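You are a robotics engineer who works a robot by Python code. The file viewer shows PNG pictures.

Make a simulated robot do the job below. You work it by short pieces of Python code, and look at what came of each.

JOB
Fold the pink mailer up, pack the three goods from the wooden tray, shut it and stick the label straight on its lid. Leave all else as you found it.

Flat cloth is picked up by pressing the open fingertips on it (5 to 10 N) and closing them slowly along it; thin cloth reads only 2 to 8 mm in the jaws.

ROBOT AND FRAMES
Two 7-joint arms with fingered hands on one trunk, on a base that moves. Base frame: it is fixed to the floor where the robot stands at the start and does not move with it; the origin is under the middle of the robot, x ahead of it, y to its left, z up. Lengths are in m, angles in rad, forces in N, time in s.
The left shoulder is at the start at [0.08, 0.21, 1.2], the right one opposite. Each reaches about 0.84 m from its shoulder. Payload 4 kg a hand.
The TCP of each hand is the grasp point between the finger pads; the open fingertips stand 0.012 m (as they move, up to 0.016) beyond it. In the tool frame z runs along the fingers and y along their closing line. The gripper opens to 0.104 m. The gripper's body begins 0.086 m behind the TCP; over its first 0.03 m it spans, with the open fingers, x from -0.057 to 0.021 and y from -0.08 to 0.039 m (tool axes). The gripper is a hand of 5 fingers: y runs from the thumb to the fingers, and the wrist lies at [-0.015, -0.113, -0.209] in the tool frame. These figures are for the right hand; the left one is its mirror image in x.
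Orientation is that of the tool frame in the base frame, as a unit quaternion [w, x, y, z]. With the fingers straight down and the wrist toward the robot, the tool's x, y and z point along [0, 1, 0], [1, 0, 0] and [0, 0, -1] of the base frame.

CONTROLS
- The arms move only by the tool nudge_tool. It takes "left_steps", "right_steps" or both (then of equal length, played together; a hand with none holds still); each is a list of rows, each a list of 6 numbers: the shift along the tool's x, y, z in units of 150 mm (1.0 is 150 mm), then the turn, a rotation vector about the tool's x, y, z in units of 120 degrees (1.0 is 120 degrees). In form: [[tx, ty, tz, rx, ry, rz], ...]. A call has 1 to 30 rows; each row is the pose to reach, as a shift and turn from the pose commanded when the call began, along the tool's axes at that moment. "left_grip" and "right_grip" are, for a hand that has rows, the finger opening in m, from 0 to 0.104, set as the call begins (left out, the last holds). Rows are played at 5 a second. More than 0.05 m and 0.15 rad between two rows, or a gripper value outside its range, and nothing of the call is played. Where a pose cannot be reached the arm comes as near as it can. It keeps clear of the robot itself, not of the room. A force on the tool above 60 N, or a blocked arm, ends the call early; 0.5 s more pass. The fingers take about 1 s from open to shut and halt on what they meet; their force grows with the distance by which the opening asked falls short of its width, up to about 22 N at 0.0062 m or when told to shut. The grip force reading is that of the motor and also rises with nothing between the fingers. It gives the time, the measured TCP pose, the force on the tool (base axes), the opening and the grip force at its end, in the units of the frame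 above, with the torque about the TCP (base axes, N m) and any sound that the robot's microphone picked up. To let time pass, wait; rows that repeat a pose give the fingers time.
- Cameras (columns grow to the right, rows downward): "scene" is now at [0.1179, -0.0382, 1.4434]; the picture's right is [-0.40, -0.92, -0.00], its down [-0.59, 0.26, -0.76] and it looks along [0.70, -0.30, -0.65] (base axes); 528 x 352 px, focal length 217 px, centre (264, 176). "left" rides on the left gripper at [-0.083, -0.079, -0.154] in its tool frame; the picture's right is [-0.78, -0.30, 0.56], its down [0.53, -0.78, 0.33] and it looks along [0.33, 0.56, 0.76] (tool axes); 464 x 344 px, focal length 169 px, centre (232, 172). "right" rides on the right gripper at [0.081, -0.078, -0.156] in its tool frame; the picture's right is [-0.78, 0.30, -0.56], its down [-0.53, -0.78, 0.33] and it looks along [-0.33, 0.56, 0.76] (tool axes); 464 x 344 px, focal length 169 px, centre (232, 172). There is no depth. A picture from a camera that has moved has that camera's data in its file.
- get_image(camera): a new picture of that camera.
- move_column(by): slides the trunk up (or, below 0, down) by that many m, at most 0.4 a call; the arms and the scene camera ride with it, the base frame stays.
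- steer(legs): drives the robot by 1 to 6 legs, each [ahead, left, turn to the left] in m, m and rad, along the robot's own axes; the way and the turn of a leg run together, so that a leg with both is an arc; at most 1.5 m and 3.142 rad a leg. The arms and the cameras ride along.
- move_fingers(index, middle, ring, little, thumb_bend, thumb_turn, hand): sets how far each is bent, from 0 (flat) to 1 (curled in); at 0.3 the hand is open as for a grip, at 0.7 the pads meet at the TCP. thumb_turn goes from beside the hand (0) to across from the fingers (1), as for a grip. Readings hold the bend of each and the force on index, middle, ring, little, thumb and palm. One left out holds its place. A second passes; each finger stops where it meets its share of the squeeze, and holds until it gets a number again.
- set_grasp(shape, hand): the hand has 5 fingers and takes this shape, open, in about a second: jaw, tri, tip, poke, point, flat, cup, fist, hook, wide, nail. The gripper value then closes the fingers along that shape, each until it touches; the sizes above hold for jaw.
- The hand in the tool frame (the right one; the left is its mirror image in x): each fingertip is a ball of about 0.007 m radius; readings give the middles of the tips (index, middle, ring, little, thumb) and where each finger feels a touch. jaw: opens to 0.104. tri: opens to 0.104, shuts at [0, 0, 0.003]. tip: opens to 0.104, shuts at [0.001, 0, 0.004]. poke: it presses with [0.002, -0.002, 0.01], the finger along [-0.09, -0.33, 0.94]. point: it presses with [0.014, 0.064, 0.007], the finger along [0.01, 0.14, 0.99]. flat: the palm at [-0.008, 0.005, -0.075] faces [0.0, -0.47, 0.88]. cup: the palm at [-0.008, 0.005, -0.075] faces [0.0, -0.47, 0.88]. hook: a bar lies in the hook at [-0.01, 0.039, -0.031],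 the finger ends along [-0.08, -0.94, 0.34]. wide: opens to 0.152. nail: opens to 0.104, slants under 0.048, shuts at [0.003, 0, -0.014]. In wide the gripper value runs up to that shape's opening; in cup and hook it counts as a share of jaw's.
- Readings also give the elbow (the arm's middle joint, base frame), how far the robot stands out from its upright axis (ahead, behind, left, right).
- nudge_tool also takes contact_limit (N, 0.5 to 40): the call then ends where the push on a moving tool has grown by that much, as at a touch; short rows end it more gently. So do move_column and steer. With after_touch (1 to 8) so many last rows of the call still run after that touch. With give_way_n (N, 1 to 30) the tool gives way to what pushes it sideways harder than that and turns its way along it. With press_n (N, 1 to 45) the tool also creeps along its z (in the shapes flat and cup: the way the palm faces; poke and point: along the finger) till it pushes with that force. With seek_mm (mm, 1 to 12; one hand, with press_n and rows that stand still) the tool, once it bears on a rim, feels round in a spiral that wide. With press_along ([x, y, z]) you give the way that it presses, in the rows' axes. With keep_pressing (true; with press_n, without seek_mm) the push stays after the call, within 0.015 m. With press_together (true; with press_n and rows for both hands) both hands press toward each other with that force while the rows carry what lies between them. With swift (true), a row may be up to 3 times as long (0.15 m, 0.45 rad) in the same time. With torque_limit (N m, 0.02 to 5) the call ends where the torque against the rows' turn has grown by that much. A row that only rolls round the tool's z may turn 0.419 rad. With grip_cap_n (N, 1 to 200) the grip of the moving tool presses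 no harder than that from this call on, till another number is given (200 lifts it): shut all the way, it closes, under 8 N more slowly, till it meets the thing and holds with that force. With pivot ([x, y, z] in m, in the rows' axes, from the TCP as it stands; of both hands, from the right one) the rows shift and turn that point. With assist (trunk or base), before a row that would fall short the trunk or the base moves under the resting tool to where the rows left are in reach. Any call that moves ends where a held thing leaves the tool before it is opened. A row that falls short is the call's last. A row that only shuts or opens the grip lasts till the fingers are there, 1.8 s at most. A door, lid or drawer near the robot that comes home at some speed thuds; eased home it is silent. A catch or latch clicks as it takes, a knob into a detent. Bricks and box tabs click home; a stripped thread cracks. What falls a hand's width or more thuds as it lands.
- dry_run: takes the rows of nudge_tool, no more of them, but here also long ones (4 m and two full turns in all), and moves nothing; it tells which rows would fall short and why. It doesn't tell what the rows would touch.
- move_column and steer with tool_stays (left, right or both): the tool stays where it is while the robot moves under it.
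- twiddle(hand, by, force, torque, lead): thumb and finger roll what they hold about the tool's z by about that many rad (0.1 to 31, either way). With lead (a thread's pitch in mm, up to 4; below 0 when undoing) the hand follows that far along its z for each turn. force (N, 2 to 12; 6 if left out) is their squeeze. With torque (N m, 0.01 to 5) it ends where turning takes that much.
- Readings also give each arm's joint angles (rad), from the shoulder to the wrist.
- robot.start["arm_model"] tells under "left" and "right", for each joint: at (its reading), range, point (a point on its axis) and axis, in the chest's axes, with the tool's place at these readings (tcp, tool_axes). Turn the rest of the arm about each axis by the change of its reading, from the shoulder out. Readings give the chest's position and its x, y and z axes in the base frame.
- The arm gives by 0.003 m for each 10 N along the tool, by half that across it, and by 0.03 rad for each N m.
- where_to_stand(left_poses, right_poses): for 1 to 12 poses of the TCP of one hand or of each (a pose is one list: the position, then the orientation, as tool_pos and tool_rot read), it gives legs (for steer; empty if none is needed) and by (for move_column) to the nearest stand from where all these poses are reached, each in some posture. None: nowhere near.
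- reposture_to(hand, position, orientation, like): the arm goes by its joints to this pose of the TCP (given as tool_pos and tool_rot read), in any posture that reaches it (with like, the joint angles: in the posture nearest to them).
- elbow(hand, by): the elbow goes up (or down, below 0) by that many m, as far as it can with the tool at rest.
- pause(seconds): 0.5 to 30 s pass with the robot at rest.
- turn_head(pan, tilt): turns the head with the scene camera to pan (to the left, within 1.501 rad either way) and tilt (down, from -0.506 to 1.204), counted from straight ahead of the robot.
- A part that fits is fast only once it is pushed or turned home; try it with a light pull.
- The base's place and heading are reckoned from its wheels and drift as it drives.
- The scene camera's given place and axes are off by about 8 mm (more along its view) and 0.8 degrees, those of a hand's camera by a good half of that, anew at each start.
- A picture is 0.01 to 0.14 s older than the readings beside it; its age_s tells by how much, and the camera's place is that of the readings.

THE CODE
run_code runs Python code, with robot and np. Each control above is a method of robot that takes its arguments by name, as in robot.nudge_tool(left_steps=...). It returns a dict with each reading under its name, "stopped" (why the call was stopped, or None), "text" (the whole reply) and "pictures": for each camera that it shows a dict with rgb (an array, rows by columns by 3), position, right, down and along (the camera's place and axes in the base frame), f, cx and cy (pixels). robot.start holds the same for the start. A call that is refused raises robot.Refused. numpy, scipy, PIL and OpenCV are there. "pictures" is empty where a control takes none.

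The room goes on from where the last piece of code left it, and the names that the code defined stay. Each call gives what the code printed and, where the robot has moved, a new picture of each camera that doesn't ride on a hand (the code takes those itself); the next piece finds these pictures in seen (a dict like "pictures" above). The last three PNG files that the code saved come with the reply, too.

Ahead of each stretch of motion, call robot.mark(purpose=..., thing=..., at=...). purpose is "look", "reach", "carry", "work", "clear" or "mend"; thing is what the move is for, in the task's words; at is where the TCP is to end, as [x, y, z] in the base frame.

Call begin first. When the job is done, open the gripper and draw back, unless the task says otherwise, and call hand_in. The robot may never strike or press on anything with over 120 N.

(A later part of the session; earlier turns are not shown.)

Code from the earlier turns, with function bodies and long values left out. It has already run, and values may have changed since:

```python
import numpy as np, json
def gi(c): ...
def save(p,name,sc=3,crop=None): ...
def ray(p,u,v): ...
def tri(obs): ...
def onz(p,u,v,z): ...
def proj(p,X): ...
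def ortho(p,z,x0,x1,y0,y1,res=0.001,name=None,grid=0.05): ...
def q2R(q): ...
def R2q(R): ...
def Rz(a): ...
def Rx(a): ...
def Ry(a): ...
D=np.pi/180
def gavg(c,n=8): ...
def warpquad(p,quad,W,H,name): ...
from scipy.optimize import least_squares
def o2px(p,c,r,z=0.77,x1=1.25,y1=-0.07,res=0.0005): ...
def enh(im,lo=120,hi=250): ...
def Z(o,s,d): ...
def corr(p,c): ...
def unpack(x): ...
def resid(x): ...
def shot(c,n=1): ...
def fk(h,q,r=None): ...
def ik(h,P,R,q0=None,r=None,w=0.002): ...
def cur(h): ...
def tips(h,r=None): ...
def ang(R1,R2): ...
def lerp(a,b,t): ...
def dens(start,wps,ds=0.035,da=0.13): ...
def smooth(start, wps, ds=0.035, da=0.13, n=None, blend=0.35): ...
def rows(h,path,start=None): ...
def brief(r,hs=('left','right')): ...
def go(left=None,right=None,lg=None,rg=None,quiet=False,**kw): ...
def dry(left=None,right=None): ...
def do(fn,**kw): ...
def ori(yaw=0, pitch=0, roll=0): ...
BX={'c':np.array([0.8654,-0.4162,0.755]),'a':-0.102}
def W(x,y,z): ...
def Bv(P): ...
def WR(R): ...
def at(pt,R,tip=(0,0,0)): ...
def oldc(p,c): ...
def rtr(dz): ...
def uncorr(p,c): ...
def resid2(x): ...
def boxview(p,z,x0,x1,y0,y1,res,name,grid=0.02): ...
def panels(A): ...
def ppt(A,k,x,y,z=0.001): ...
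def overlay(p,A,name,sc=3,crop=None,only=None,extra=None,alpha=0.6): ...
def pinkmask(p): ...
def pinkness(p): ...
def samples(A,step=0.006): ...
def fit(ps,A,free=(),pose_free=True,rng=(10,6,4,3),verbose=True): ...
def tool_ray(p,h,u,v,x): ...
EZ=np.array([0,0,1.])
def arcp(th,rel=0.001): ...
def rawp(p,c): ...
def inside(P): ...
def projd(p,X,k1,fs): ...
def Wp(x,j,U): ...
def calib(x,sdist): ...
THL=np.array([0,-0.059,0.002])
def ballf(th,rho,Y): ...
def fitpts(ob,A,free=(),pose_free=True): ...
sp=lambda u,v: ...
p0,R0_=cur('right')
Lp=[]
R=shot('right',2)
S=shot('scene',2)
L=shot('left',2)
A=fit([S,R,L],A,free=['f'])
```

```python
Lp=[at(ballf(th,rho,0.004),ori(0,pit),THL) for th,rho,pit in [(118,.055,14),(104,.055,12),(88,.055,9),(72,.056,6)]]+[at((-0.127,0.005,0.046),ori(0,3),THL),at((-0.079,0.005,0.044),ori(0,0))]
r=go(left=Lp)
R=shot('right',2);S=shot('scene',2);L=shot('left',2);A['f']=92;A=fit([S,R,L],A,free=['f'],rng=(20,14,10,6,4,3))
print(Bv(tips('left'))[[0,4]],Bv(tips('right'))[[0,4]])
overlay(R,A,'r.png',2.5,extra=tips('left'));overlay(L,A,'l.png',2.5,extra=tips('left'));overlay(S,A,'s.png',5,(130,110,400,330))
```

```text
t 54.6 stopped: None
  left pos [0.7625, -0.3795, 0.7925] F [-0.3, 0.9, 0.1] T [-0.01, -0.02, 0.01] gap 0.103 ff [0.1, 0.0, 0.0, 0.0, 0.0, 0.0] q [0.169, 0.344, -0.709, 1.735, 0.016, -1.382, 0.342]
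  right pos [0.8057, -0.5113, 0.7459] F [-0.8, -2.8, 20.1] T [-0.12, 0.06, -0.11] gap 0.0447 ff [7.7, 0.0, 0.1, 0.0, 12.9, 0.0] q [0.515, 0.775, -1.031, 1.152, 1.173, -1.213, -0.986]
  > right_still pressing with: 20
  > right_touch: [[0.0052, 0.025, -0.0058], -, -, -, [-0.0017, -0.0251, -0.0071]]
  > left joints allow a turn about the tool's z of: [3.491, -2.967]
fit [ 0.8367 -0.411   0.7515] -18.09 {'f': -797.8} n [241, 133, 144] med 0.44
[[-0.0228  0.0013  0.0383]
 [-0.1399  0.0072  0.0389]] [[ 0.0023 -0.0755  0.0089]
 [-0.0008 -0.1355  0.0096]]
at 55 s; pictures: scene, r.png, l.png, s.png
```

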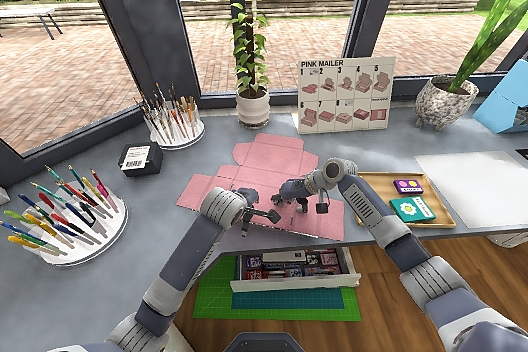

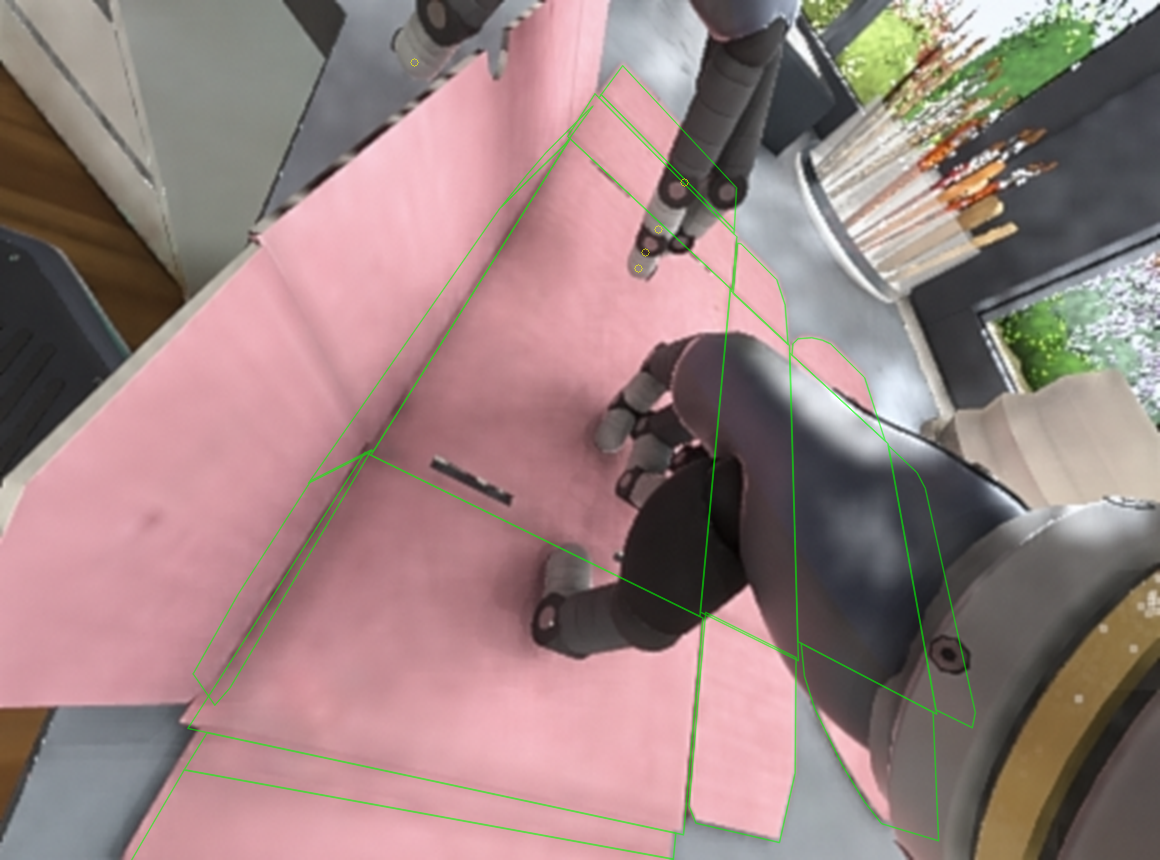

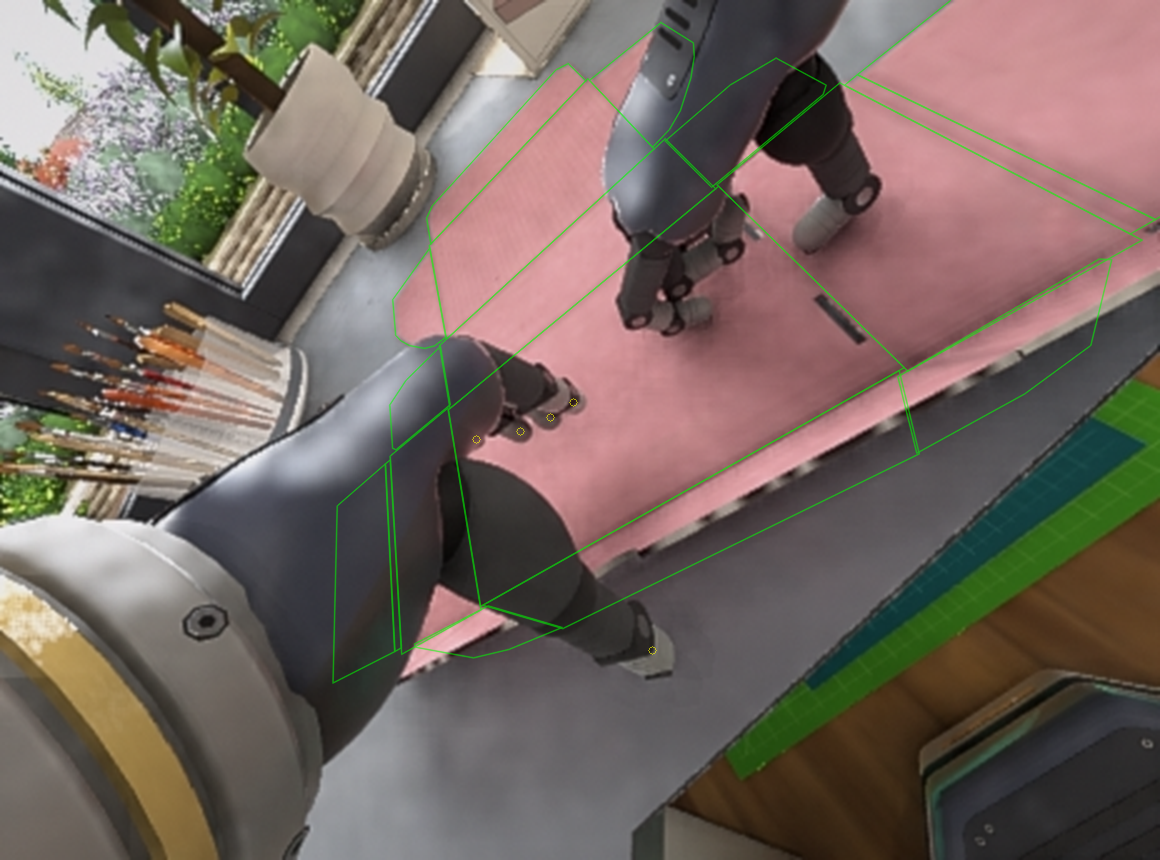

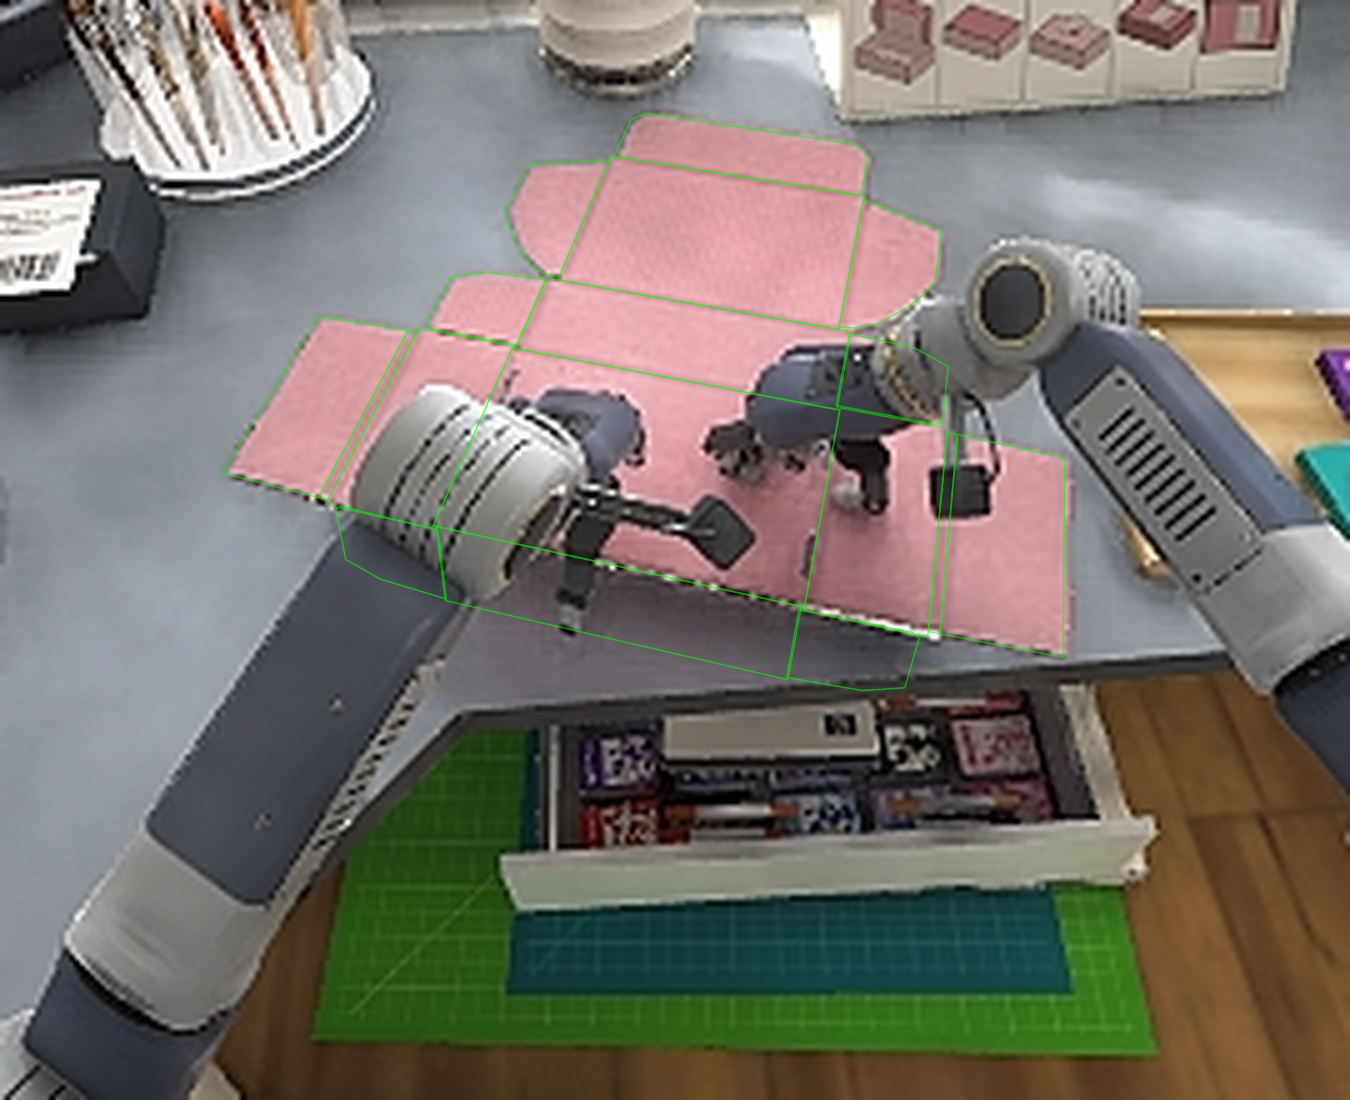

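```python
A=fitpts([(R,'f',(-.155,-.122),np.array([255,238])/2.5),(L,'f',(-.155,-.122),np.array([1020,353])/2.5),(S,'efR',(-.138,-.1965),sp(938,636))],{'f':60},free=['f'],pose_free=False)
A=fit([S,R,L],A,free=['f'],rng=(5,4,3))
overlay(R,A,'r.png',2.5,extra=tips('left'))
```

```text
fitpts [ 0.8367 -0.411   0.7515] -18.09 {'f': 61.5} [-1.3  2.  -3.6  1.7 -1.1  0.3]
fit [ 0.8366 -0.4107  0.7515] -18.08 {'f': 61.6} n [377, 179, 142] med 0.54
at 55 s; pictures: r.png
```

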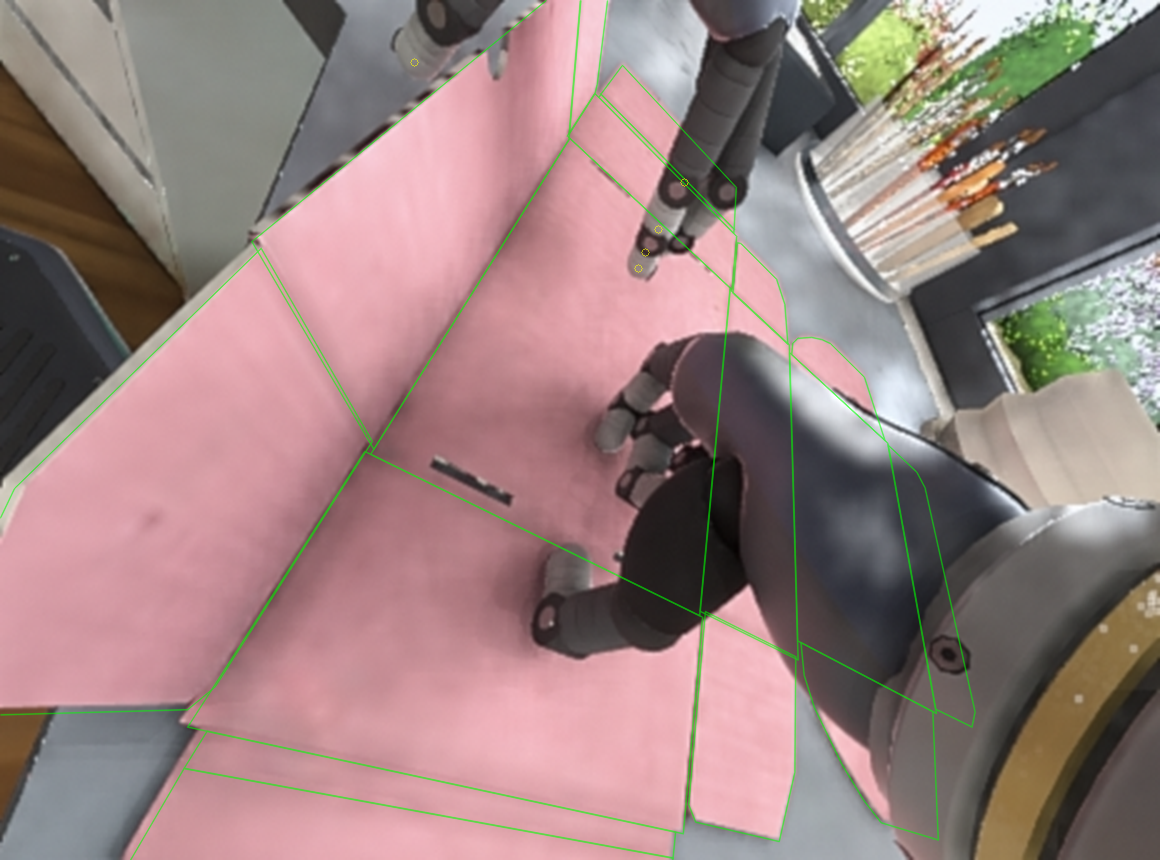

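```python
EX=Rz(BX['a'])[:,0];EY=Rz(BX['a'])[:,1]
p0,R0_=cur('right');IN2=np.array([0.0007,0.029,-0.0145])
tg=at((0.04,-0.079,0.0085),ori(88,-1.5),IN2)
robot.mark(purpose='work',thing='front wall of the pink mailer',at=[float(v) for v in at(ballf(153,0.055,0.012),ori(0,12),THL)[0]])
Rp=[(p0+EZ*0.014,R0_),((p0+tg[0])/2+EZ*0.016,tg[1]),(tg[0]+EZ*0.014,tg[1]),(tg[0]+EZ*0.008,tg[1])]
Lp=dens(cur('left'),[at(ballf(58,0.056,0.012),ori(0,10),THL)],ds=0.005,da=0.05)[:4]
r=go(right=Rp,left=[lerp(cur('left'),at(ballf(57,0.056,0.012),ori(0,10),THL),t) for t in (.25,.5,.75,1)],quiet=True)
print(Bv(tips('right'))[[0,4]])
p0,R0_=cur('right');zt=Bv(tips('right'))[0][2]
r=go(right=[(p0-EZ*(zt-0.008),R0_)]*4,press_n=20,keep_pressing=True)
print(Bv(tips('right'))[[0,4]])
Lp=[at(ballf(th,.055,0.012),ori(0,12),THL) for th in (66,77,89,101,112,121,126,126,126)]
r=go(left=Lp)
print(Bv(tips('left'))[4])
r=go(left=[at(ballf(th,.055,0.012),ori(0,12),THL) for th in (130,135,140,145,149,153,153,153)],contact_limit=8)
R=shot('right',2);S=shot('scene',2);L=shot('left',2);A['f']=150;A=fit([S,R,L],A,free=['f'],rng=(8,5,4,3))
print(Bv(tips('left'))[[0,4]],Bv(tips('right'))[[0,4]])
overlay(R,A,'r.png',2.5,extra=tips('left'));overlay(L,A,'l.png',2.5,extra=tips('left'))
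```

```text
[[ 0.0386 -0.0753  0.0101]
 [ 0.0365 -0.1366  0.0119]]
t 57.2 stopped: None
  left pos [0.7829, -0.382, 0.809] F [0.8, -0.6, 0.1] T [0.01, -0.01, 0.03] gap 0.1017 ff [0.1, 0.1, 0.0, 0.0, 0.5, 0.0] q [0.199, 0.279, -0.71, 1.775, -0.065, -1.196, 0.328]
  right pos [0.8397, -0.5209, 0.7459] F [-1.9, 3.0, 20.6] T [0.11, 0.0, -0.06] gap 0.0449 ff [13.0, 0.1, 0.1, 0.1, 7.9, 0.0] q [0.4, 0.883, -0.969, 0.93, 1.237, -1.213, -1.093]
  > left_mean force: [-0.6, -0.28, 0.44]
  > left_touch: [-, -, -, -, [0.0019, -0.043, -0.0193]]
  > right_mean force: [-1.25, 1.8, 19.66]
  > right_still pressing with: 20
  > right_touch: [[0.0048, 0.0245, -0.0079], -, -, -, [-0.0011, -0.0253, -0.0073]]
  > right joints allow a turn about the tool's z of: [2.269, -0.698]
[[ 0.0372 -0.0745  0.0087]
 [ 0.0351 -0.1343  0.01  ]]
t 59.5 stopped: None
  left pos [0.8436, -0.4013, 0.8174] F [-2.6, 1.5, 1.8] T [0.02, 0.08, -0.01] gap 0.0975 ff [0.0, 0.1, 0.0, 0.0, 3.4, 0.1] q [0.117, 0.485, -0.674, 1.553, 0.009, -1.138, 0.382]
  right pos [0.8396, -0.5212, 0.7463] F [-1.7, 0.9, 21.1] T [0.52, -0.08, 0.03] gap 0.0443 ff [19.9, 0.1, 0.1, 0.0, 0.8, 0.1] q [0.403, 0.881, -0.965, 0.929, 1.246, -1.213, -1.105]
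  > left_mean force: [-3.08, 0.77, 1.08]
  > left_touch: [-, -, -, -, [-0.0007, -0.0561, 0.0054]]
  > right_mean force: [-1.43, 1.91, 20.97]
  > right_still pressing with: 20
  > right_touch: [[0.0045, 0.0263, -0.0071], -, -, -, [-0.0027, -0.0247, -0.0055]]
  > left joints allow a turn about the tool's z of: [2.793, -2.793]
[-0.0554  0.011   0.0534]
t 61.6 stopped: stopped in row 7 (left hand): the force on the tool changed by as much as was asked; the commanded pose now lies on the row's line, as far along as the tool got
  left pos [0.8596, -0.4056, 0.806] F [-5.3, 1.9, 2.3] T [0.07, 0.25, -0.01] gap 0.096 ff [0.1, 0.1, 0.0, 0.0, 6.0, 0.0] q [0.098, 0.522, -0.661, 1.461, 0.03, -1.084, 0.391]
  right pos [0.8411, -0.5238, 0.747] F [-0.2, -1.0, 20.4] T [0.53, -0.08, 0.01] gap 0.0456 ff [19.9, 0.0, 0.0, 0.0, 1.0, 0.0] q [0.403, 0.881, -0.963, 0.927, 1.246, -1.213, -1.105]
  > left_touch: [-, -, -, -, [0.0005, -0.056, 0.0059]]
  > right_still pressing with: 20
  > right_touch: [[0.0046, 0.0271, -0.0073], -, -, -, [-0.0023, -0.0257, -0.0061]]
  > left joints allow a turn about the tool's z of: [2.269, -2.269]
  > stopped in row 7 (left hand): the force on the tool changed by as much as was asked; the commanded pose now lies on the row's line, as far along as the tool got
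fit [ 0.8425 -0.4095  0.7515] -19.93 {'f': 139.5} n [326, 239, 207] med 0.67
[[ 0.0719  0.0056  0.063 ]
 [-0.0433  0.0089  0.0411]] [[ 0.0362 -0.0781  0.0089]
 [ 0.0366 -0.1394  0.0094]]
at 63 s; pictures: scene, r.png, l.png
```

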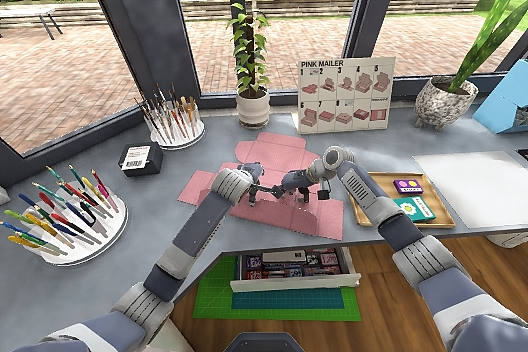

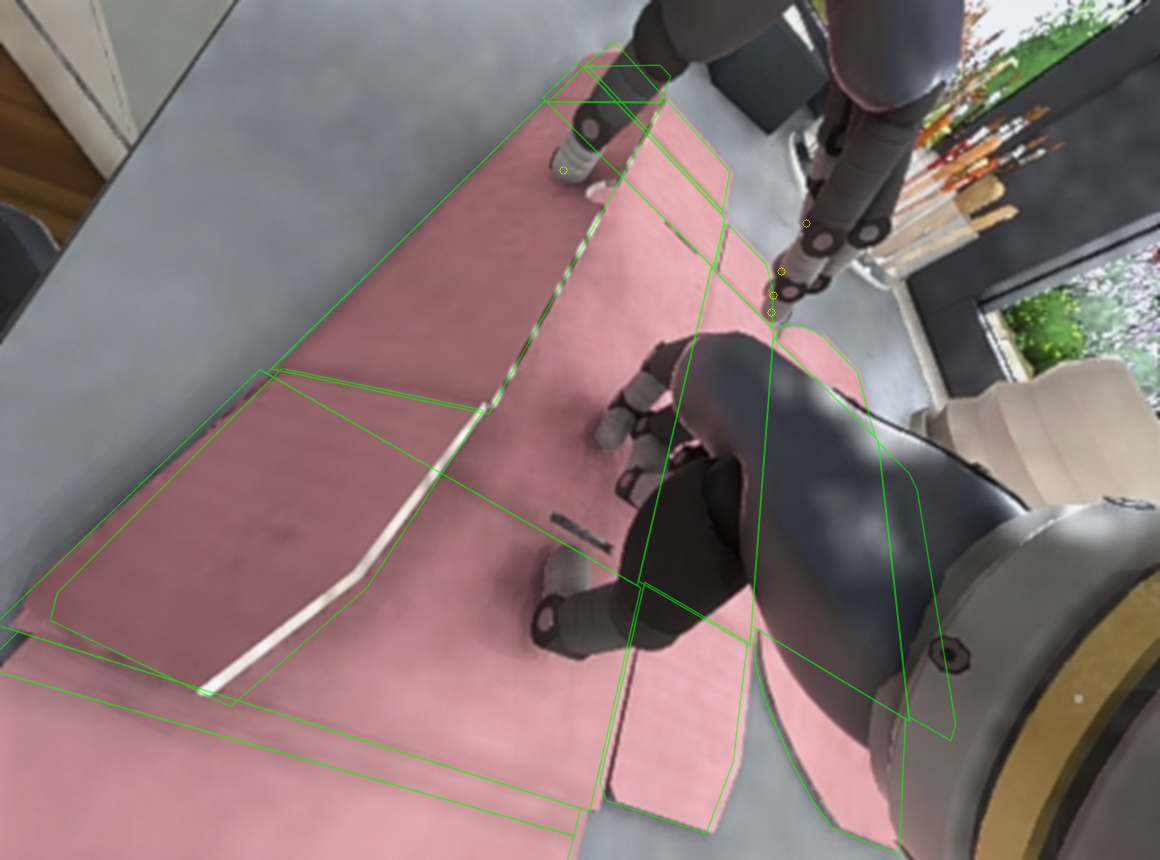

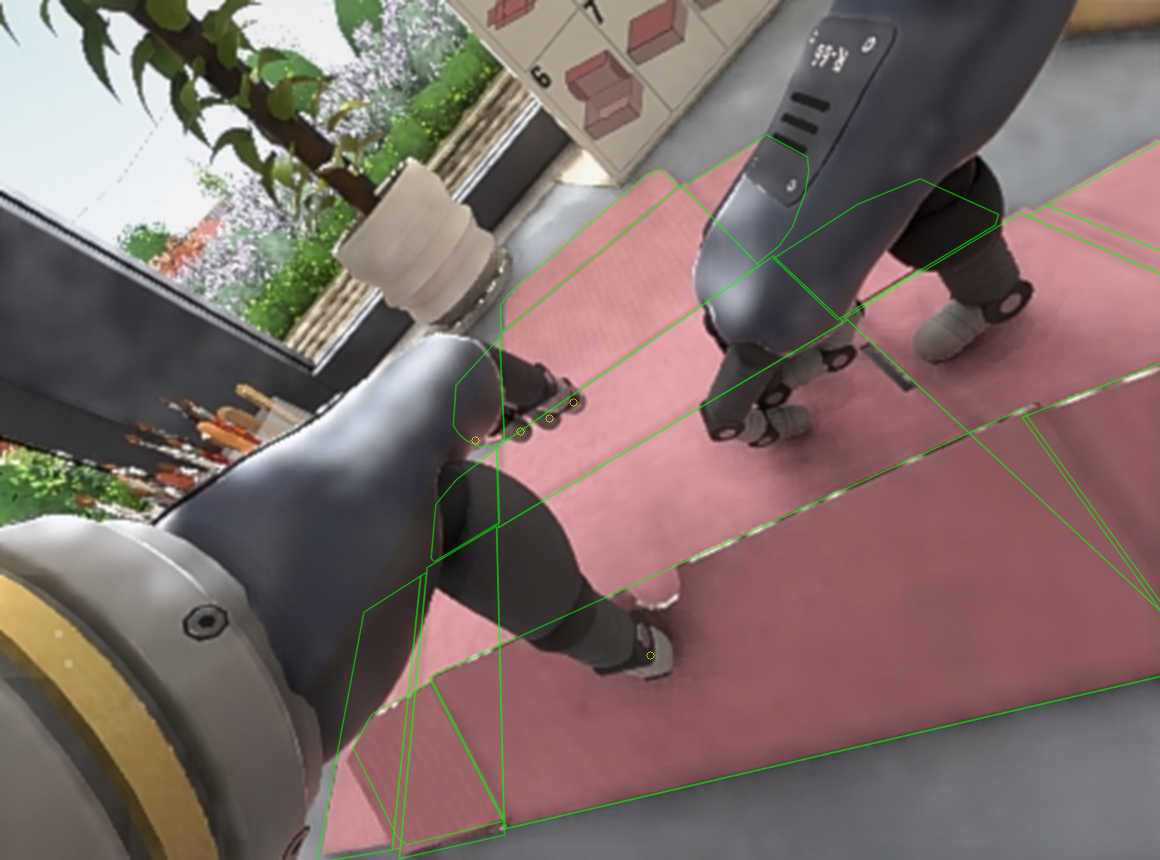

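```python
Lp=[at(ballf(th,rho,0.012),ori(0,pit),THL) for th,rho,pit in [(130,.055,12),(116,.055,12),(100,.055,12),(84,.055,12),(70,.054,12)]]+[at(ballf(55,0.052,0.014),ori(0,12),THL)]
r=go(left=Lp)
R=shot('right',2);S=shot('scene',2);L=shot('left',2);A['f']=70
print(Bv(tips('left'))[[0,4]],Bv(tips('right'))[[0,4]])
A=fit([S,R,L],A,free=['f'],rng=(8,5,4,3))
overlay(R,A,'r.png',2.5,extra=tips('left'));overlay(L,A,'l.png',2.5,extra=tips('left'))
```

```text
t 66.9 stopped: None
  left pos [0.7933, -0.3762, 0.8029] F [-0.7, 0.2, 0.4] T [-0.03, -0.04, -0.04] gap 0.0975 ff [0.1, 0.0, 0.0, 0.0, 0.0, 0.0] q [0.227, 0.243, -0.682, 1.758, -0.035, -1.098, 0.239]
  right pos [0.8412, -0.5238, 0.7469] F [-0.6, 0.6, 20.2] T [0.56, -0.11, 0.0] gap 0.0451 ff [19.9, 0.0, 0.1, 0.0, 0.0, 0.0] q [0.407, 0.88, -0.963, 0.93, 1.246, -1.215, -1.105]
  > right_still pressing with: 20
  > right_touch: [[0.0046, 0.0263, -0.0072], -, -, -, -]
  > left joints allow a turn about the tool's z of: [3.665, -3.142]
[[-0.0009  0.0088  0.0614]
 [-0.115   0.0146  0.0364]] [[ 0.0364 -0.0781  0.0088]
 [ 0.0365 -0.1386  0.0112]]
fit [ 0.8427 -0.4091  0.7515] -20.24 {'f': 65.7} n [308, 126, 235] med 0.91
at 69 s; pictures: scene, r.png, l.png
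```

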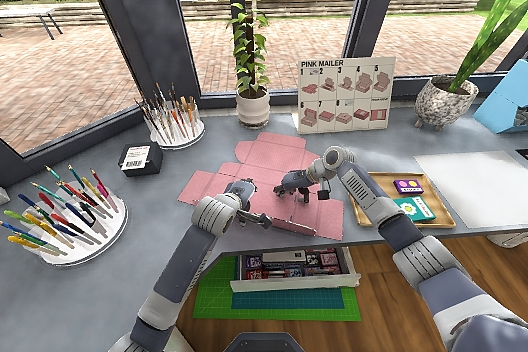

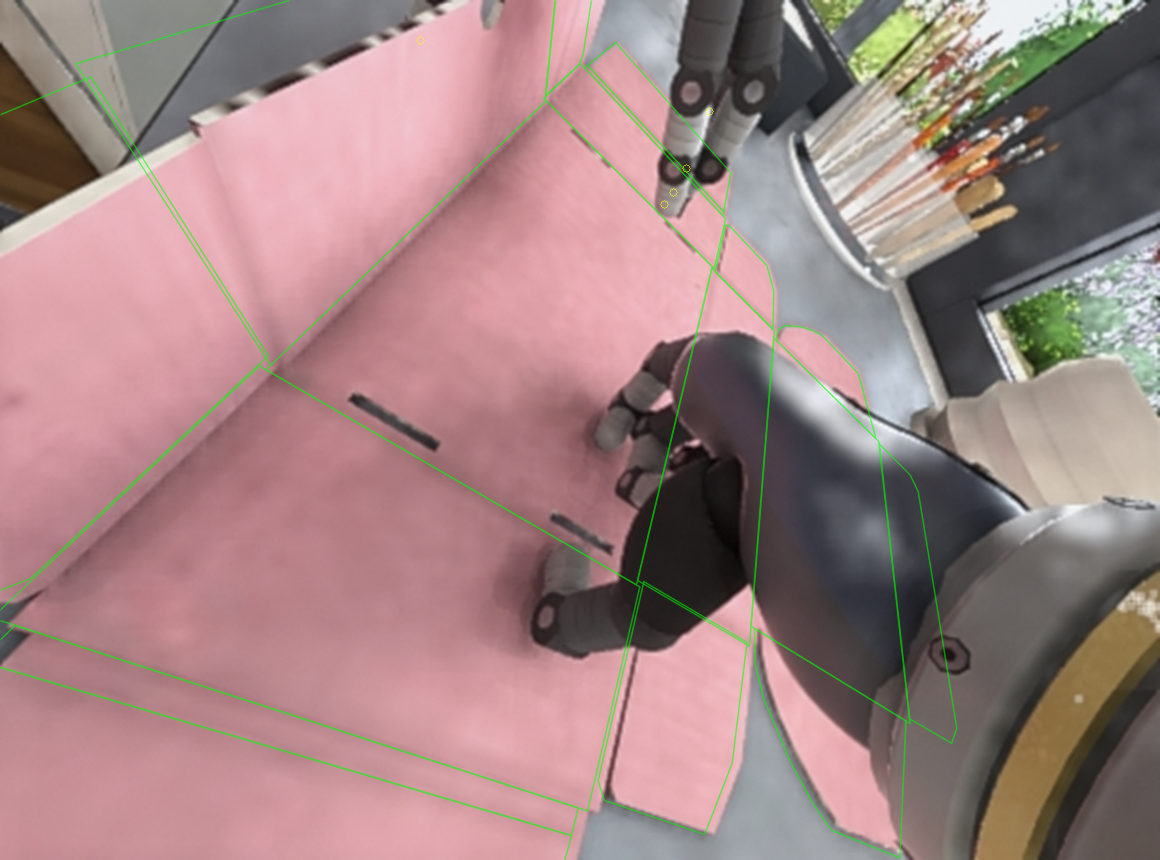

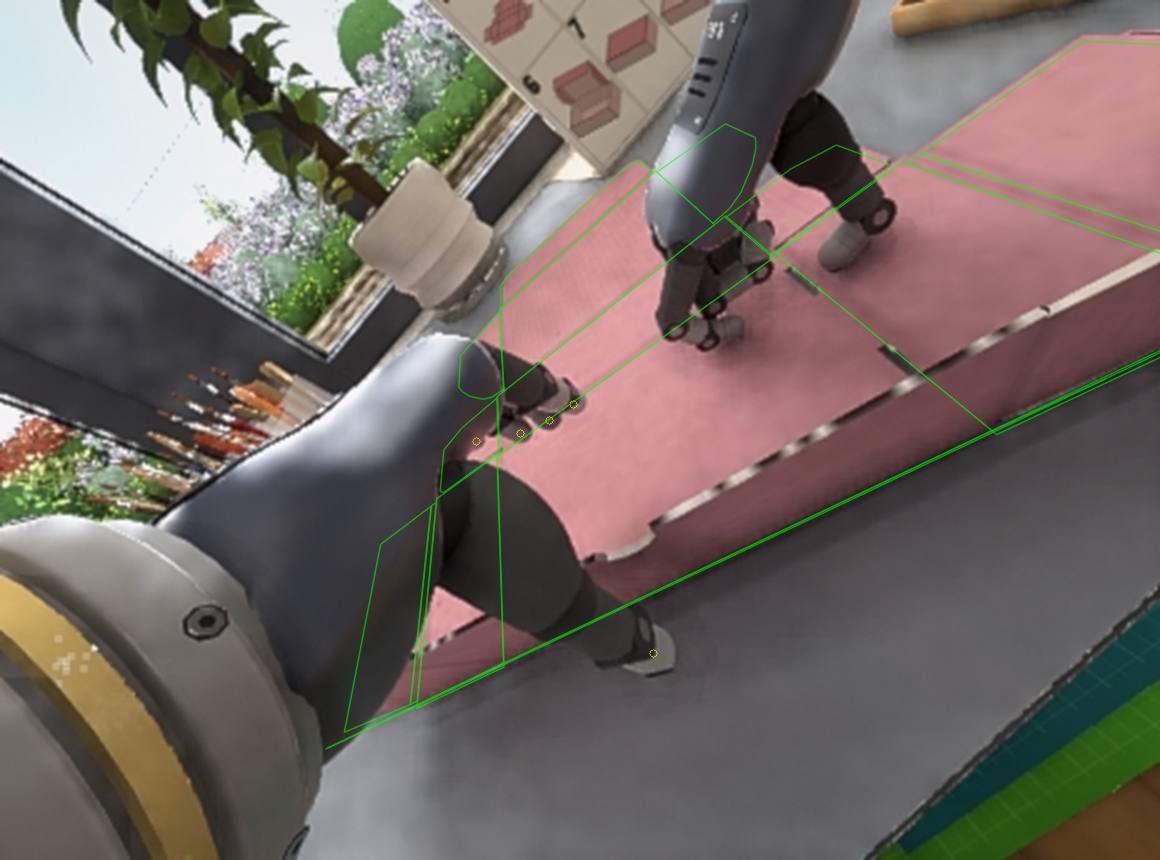

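```python
A=fitpts([(R,'f',(-.155,-.122),np.array([195,125])/2.5),(L,'f',(-.155,-.122),np.array([1045,308])/2.5)],{'f':80},free=['f'],pose_free=False)
overlay(R,A,'r.png',2.5,extra=tips('left'));overlay(S,A,'s.png',5,(130,110,400,330))
```

```text
fitpts [ 0.8427 -0.4091  0.7515] -20.24 {'f': 80.2} [-1.8 -1.7 -6.9  3.4]
at 69 s; pictures: r.png, s.png
```

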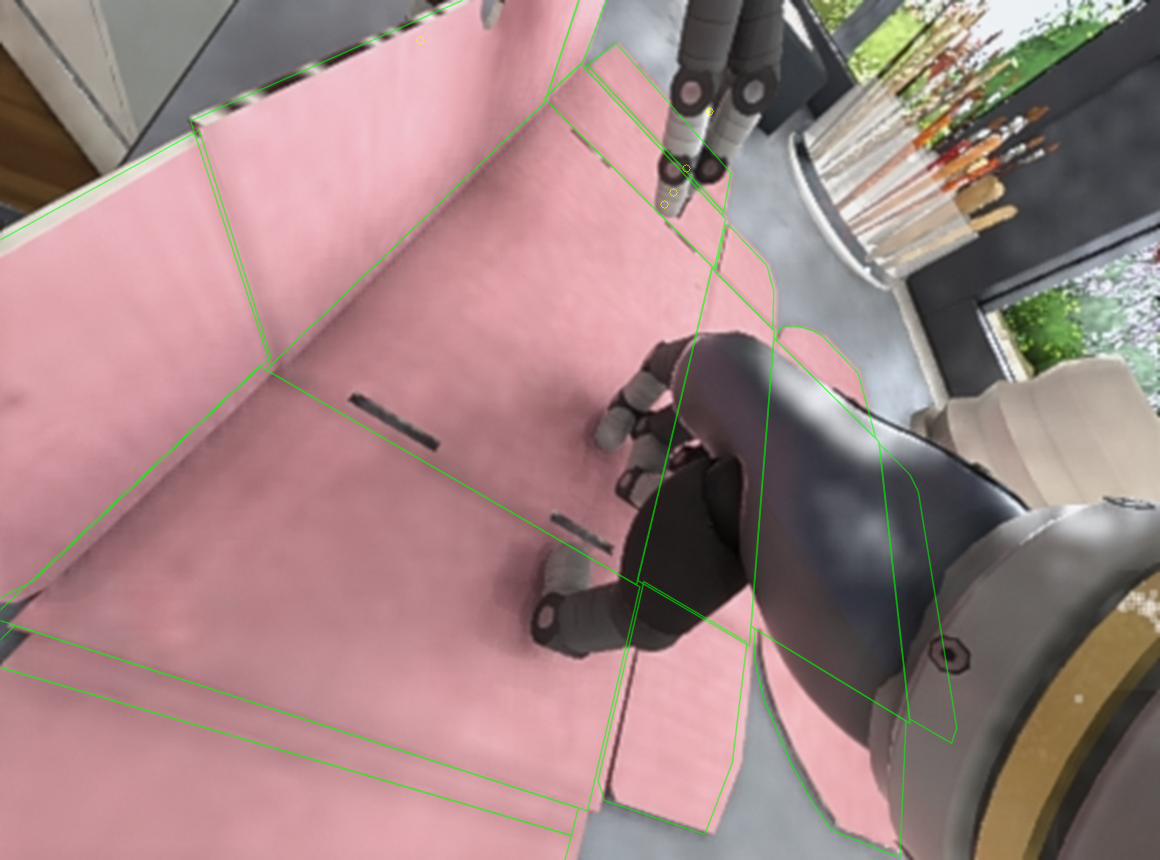

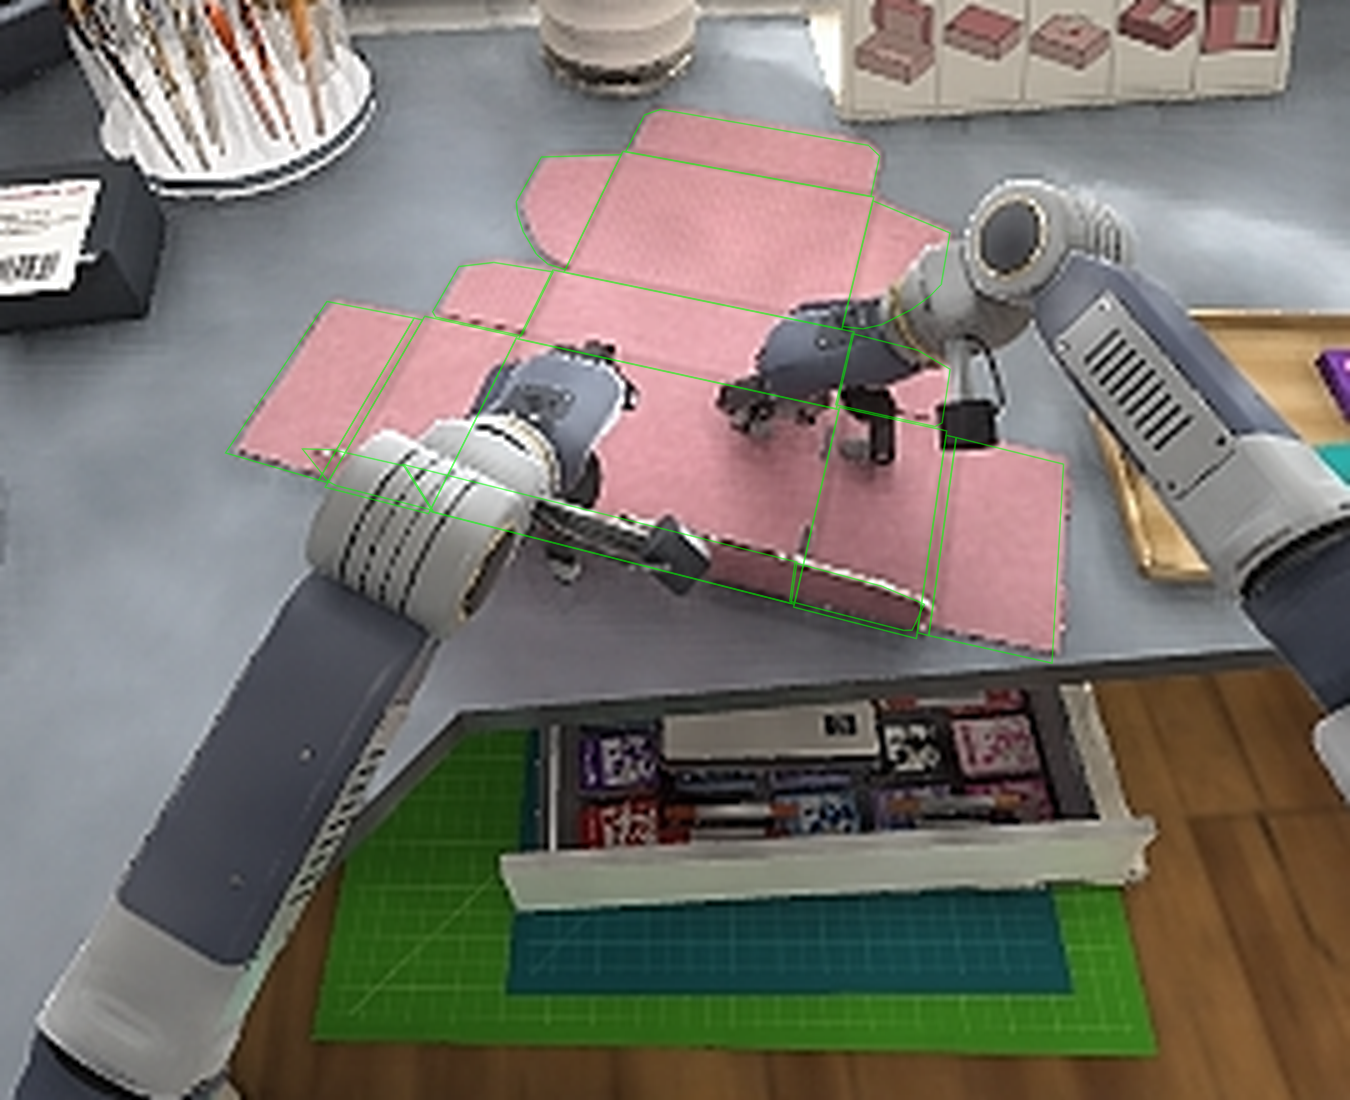

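```python
Pp=at((-0.0853,0.014,0.038),ori(0,8))
robot.mark(purpose='reach',thing='front wall of the pink mailer',at=[float(v) for v in Pp[0]])
r=go(left=[lerp(cur('left'),Pp,t) for t in (0.4,0.8,1,1,1,1)],lg=0.0)
print(Bv(tips('left')))
R=shot('right',2);L=shot('left',2);overlay(L,A,'l.png',2.5,extra=tips('left'));overlay(R,A,'r.png',2.5,extra=tips('left'))
```

```text
t 70.4 stopped: None
  left pos [0.7669, -0.3673, 0.7879] F [-0.6, -0.3, 0.4] T [0.01, 0.05, -0.01] gap 0.0715 ff [0.0, 0.0, 0.0, 0.1, 0.1, 0.1] q [0.239, 0.195, -0.677, 1.792, -0.021, -1.176, 0.208]
  right pos [0.8412, -0.5237, 0.747] F [-0.4, 1.0, 20.4] T [0.52, -0.11, 0.01] gap 0.0448 ff [20.1, 0.1, 0.1, 0.0, 0.0, 0.1] q [0.405, 0.88, -0.963, 0.93, 1.246, -1.215, -1.105]
  > left_mean force: [-0.16, 0.14, 0.11]
  > right_mean force: [-0.71, 0.54, 19.77]
  > right_still pressing with: 20
  > right_touch: [[0.0046, 0.0271, -0.0067], -, -, -, -]
  > left joints allow a turn about the tool's z of: [3.665, -1.571]
[[-0.0301  0.0074  0.0397]
 [-0.0501  0.0245  0.0368]
 [-0.0528  0.0405  0.0404]
 [-0.0413  0.0567  0.0561]
 [-0.1234  0.0136  0.0285]]
at 71 s; pictures: scene, l.png, r.png
```

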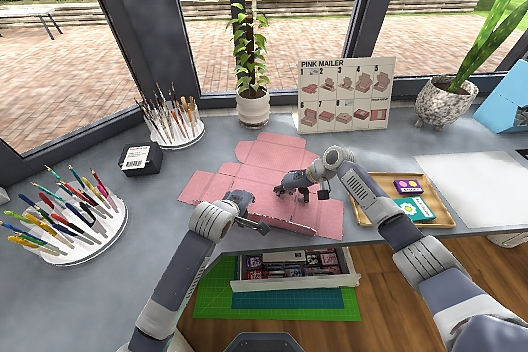

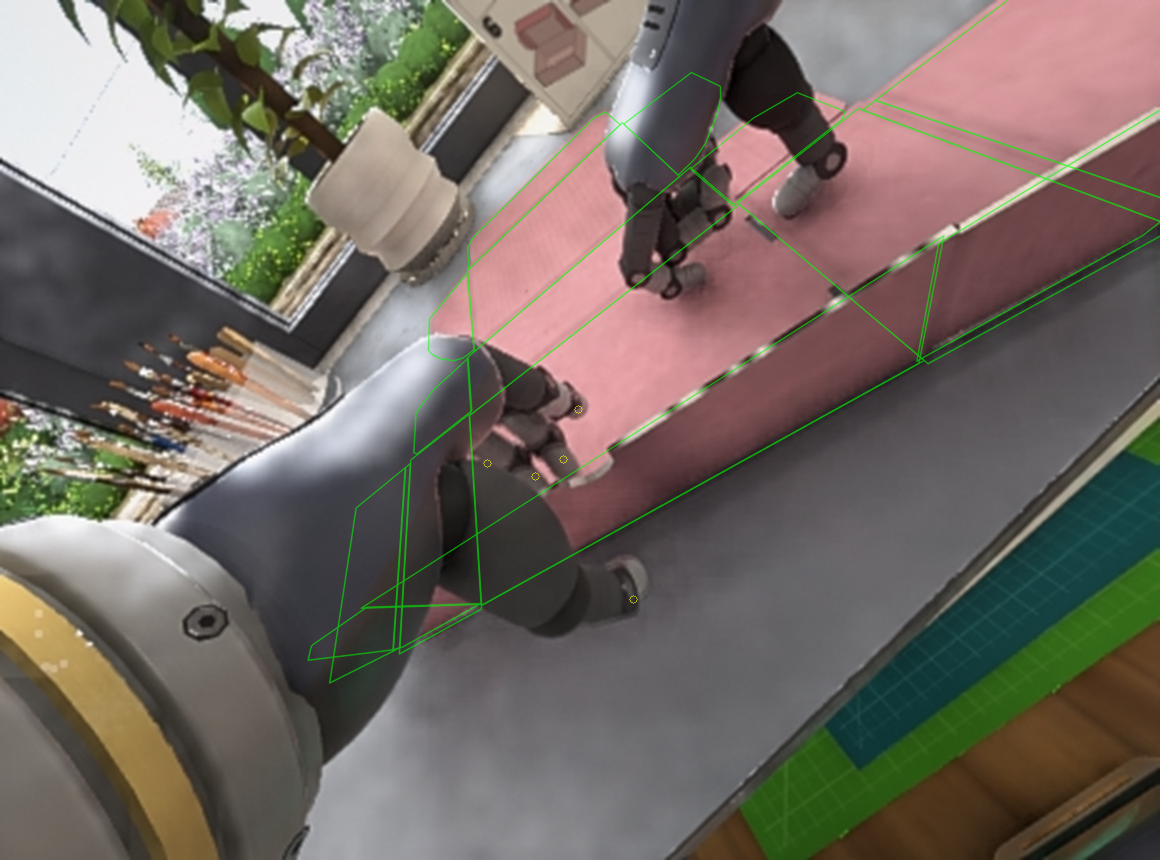

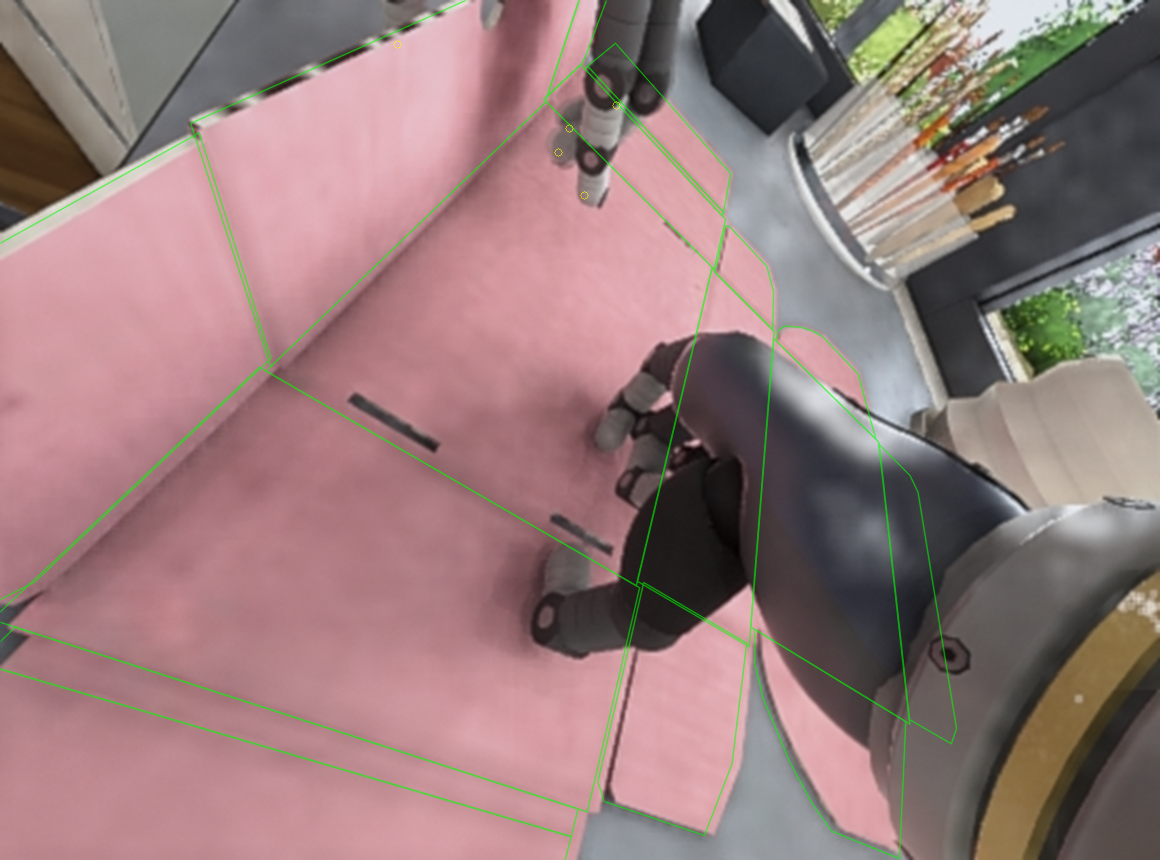

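```python
r=do('pause',seconds=0.7)
print(Bv(tips('left')),r['left_fingertips'],r['left_bend'],r['left_finger_force'])
R=shot('right',1);L=shot('left',1);overlay(L,A,'l.png',2.5,extra=tips('left'));overlay(R,A,'r.png',2.5,extra=tips('left'))
```

```text
t 73.5 stopped: None
  left pos [0.7681, -0.3675, 0.788] F [0.9, 1.0, 0.4] T [0.09, -0.02, -0.11] gap 0.029 ff [0.0, 12.0, 0.0, 0.0, 11.8, 0.0] q [0.241, 0.194, -0.677, 1.792, -0.021, -1.173, 0.204]
  right pos [0.8412, -0.5237, 0.7469] F [-0.2, -0.1, 20.4] T [0.59, -0.13, 0.02] gap 0.0448 ff [20.3, 0.0, 0.0, 0.0, 0.0, 0.0] q [0.405, 0.88, -0.963, 0.93, 1.246, -1.215, -1.105]
  > left_mean force: [-0.2, 0.17, -0.28]
  > left_touch: [-, [0.0094, 0.0043, 0.0059], -, -, [0.0005, 0.0006, 0.0006]]
  > right_mean force: [-1.23, 0.02, 20.11]
  > right_still pressing with: 20
  > right_touch: [[0.0043, 0.0273, -0.0068], -, -, -, -]
[[-0.0446  0.0072  0.0348]
 [-0.0755  0.0223  0.0329]
 [-0.0592  0.0403  0.0394]
 [-0.0461  0.0555  0.0537]
 [-0.0884  0.0128  0.0358]] [[-0.0062, 0.0392, 0.0071], [0.009, 0.0084, 0.0048], [0.027, 0.0255, 0.0005], [0.0421, 0.0404, -0.0119], [-0.0004, -0.0041, 0.0001]] [0.43, 0.69, 0.57, 0.46, 0.75, 1.0] 22.4
at 73 s; pictures: scene, l.png, r.png
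```

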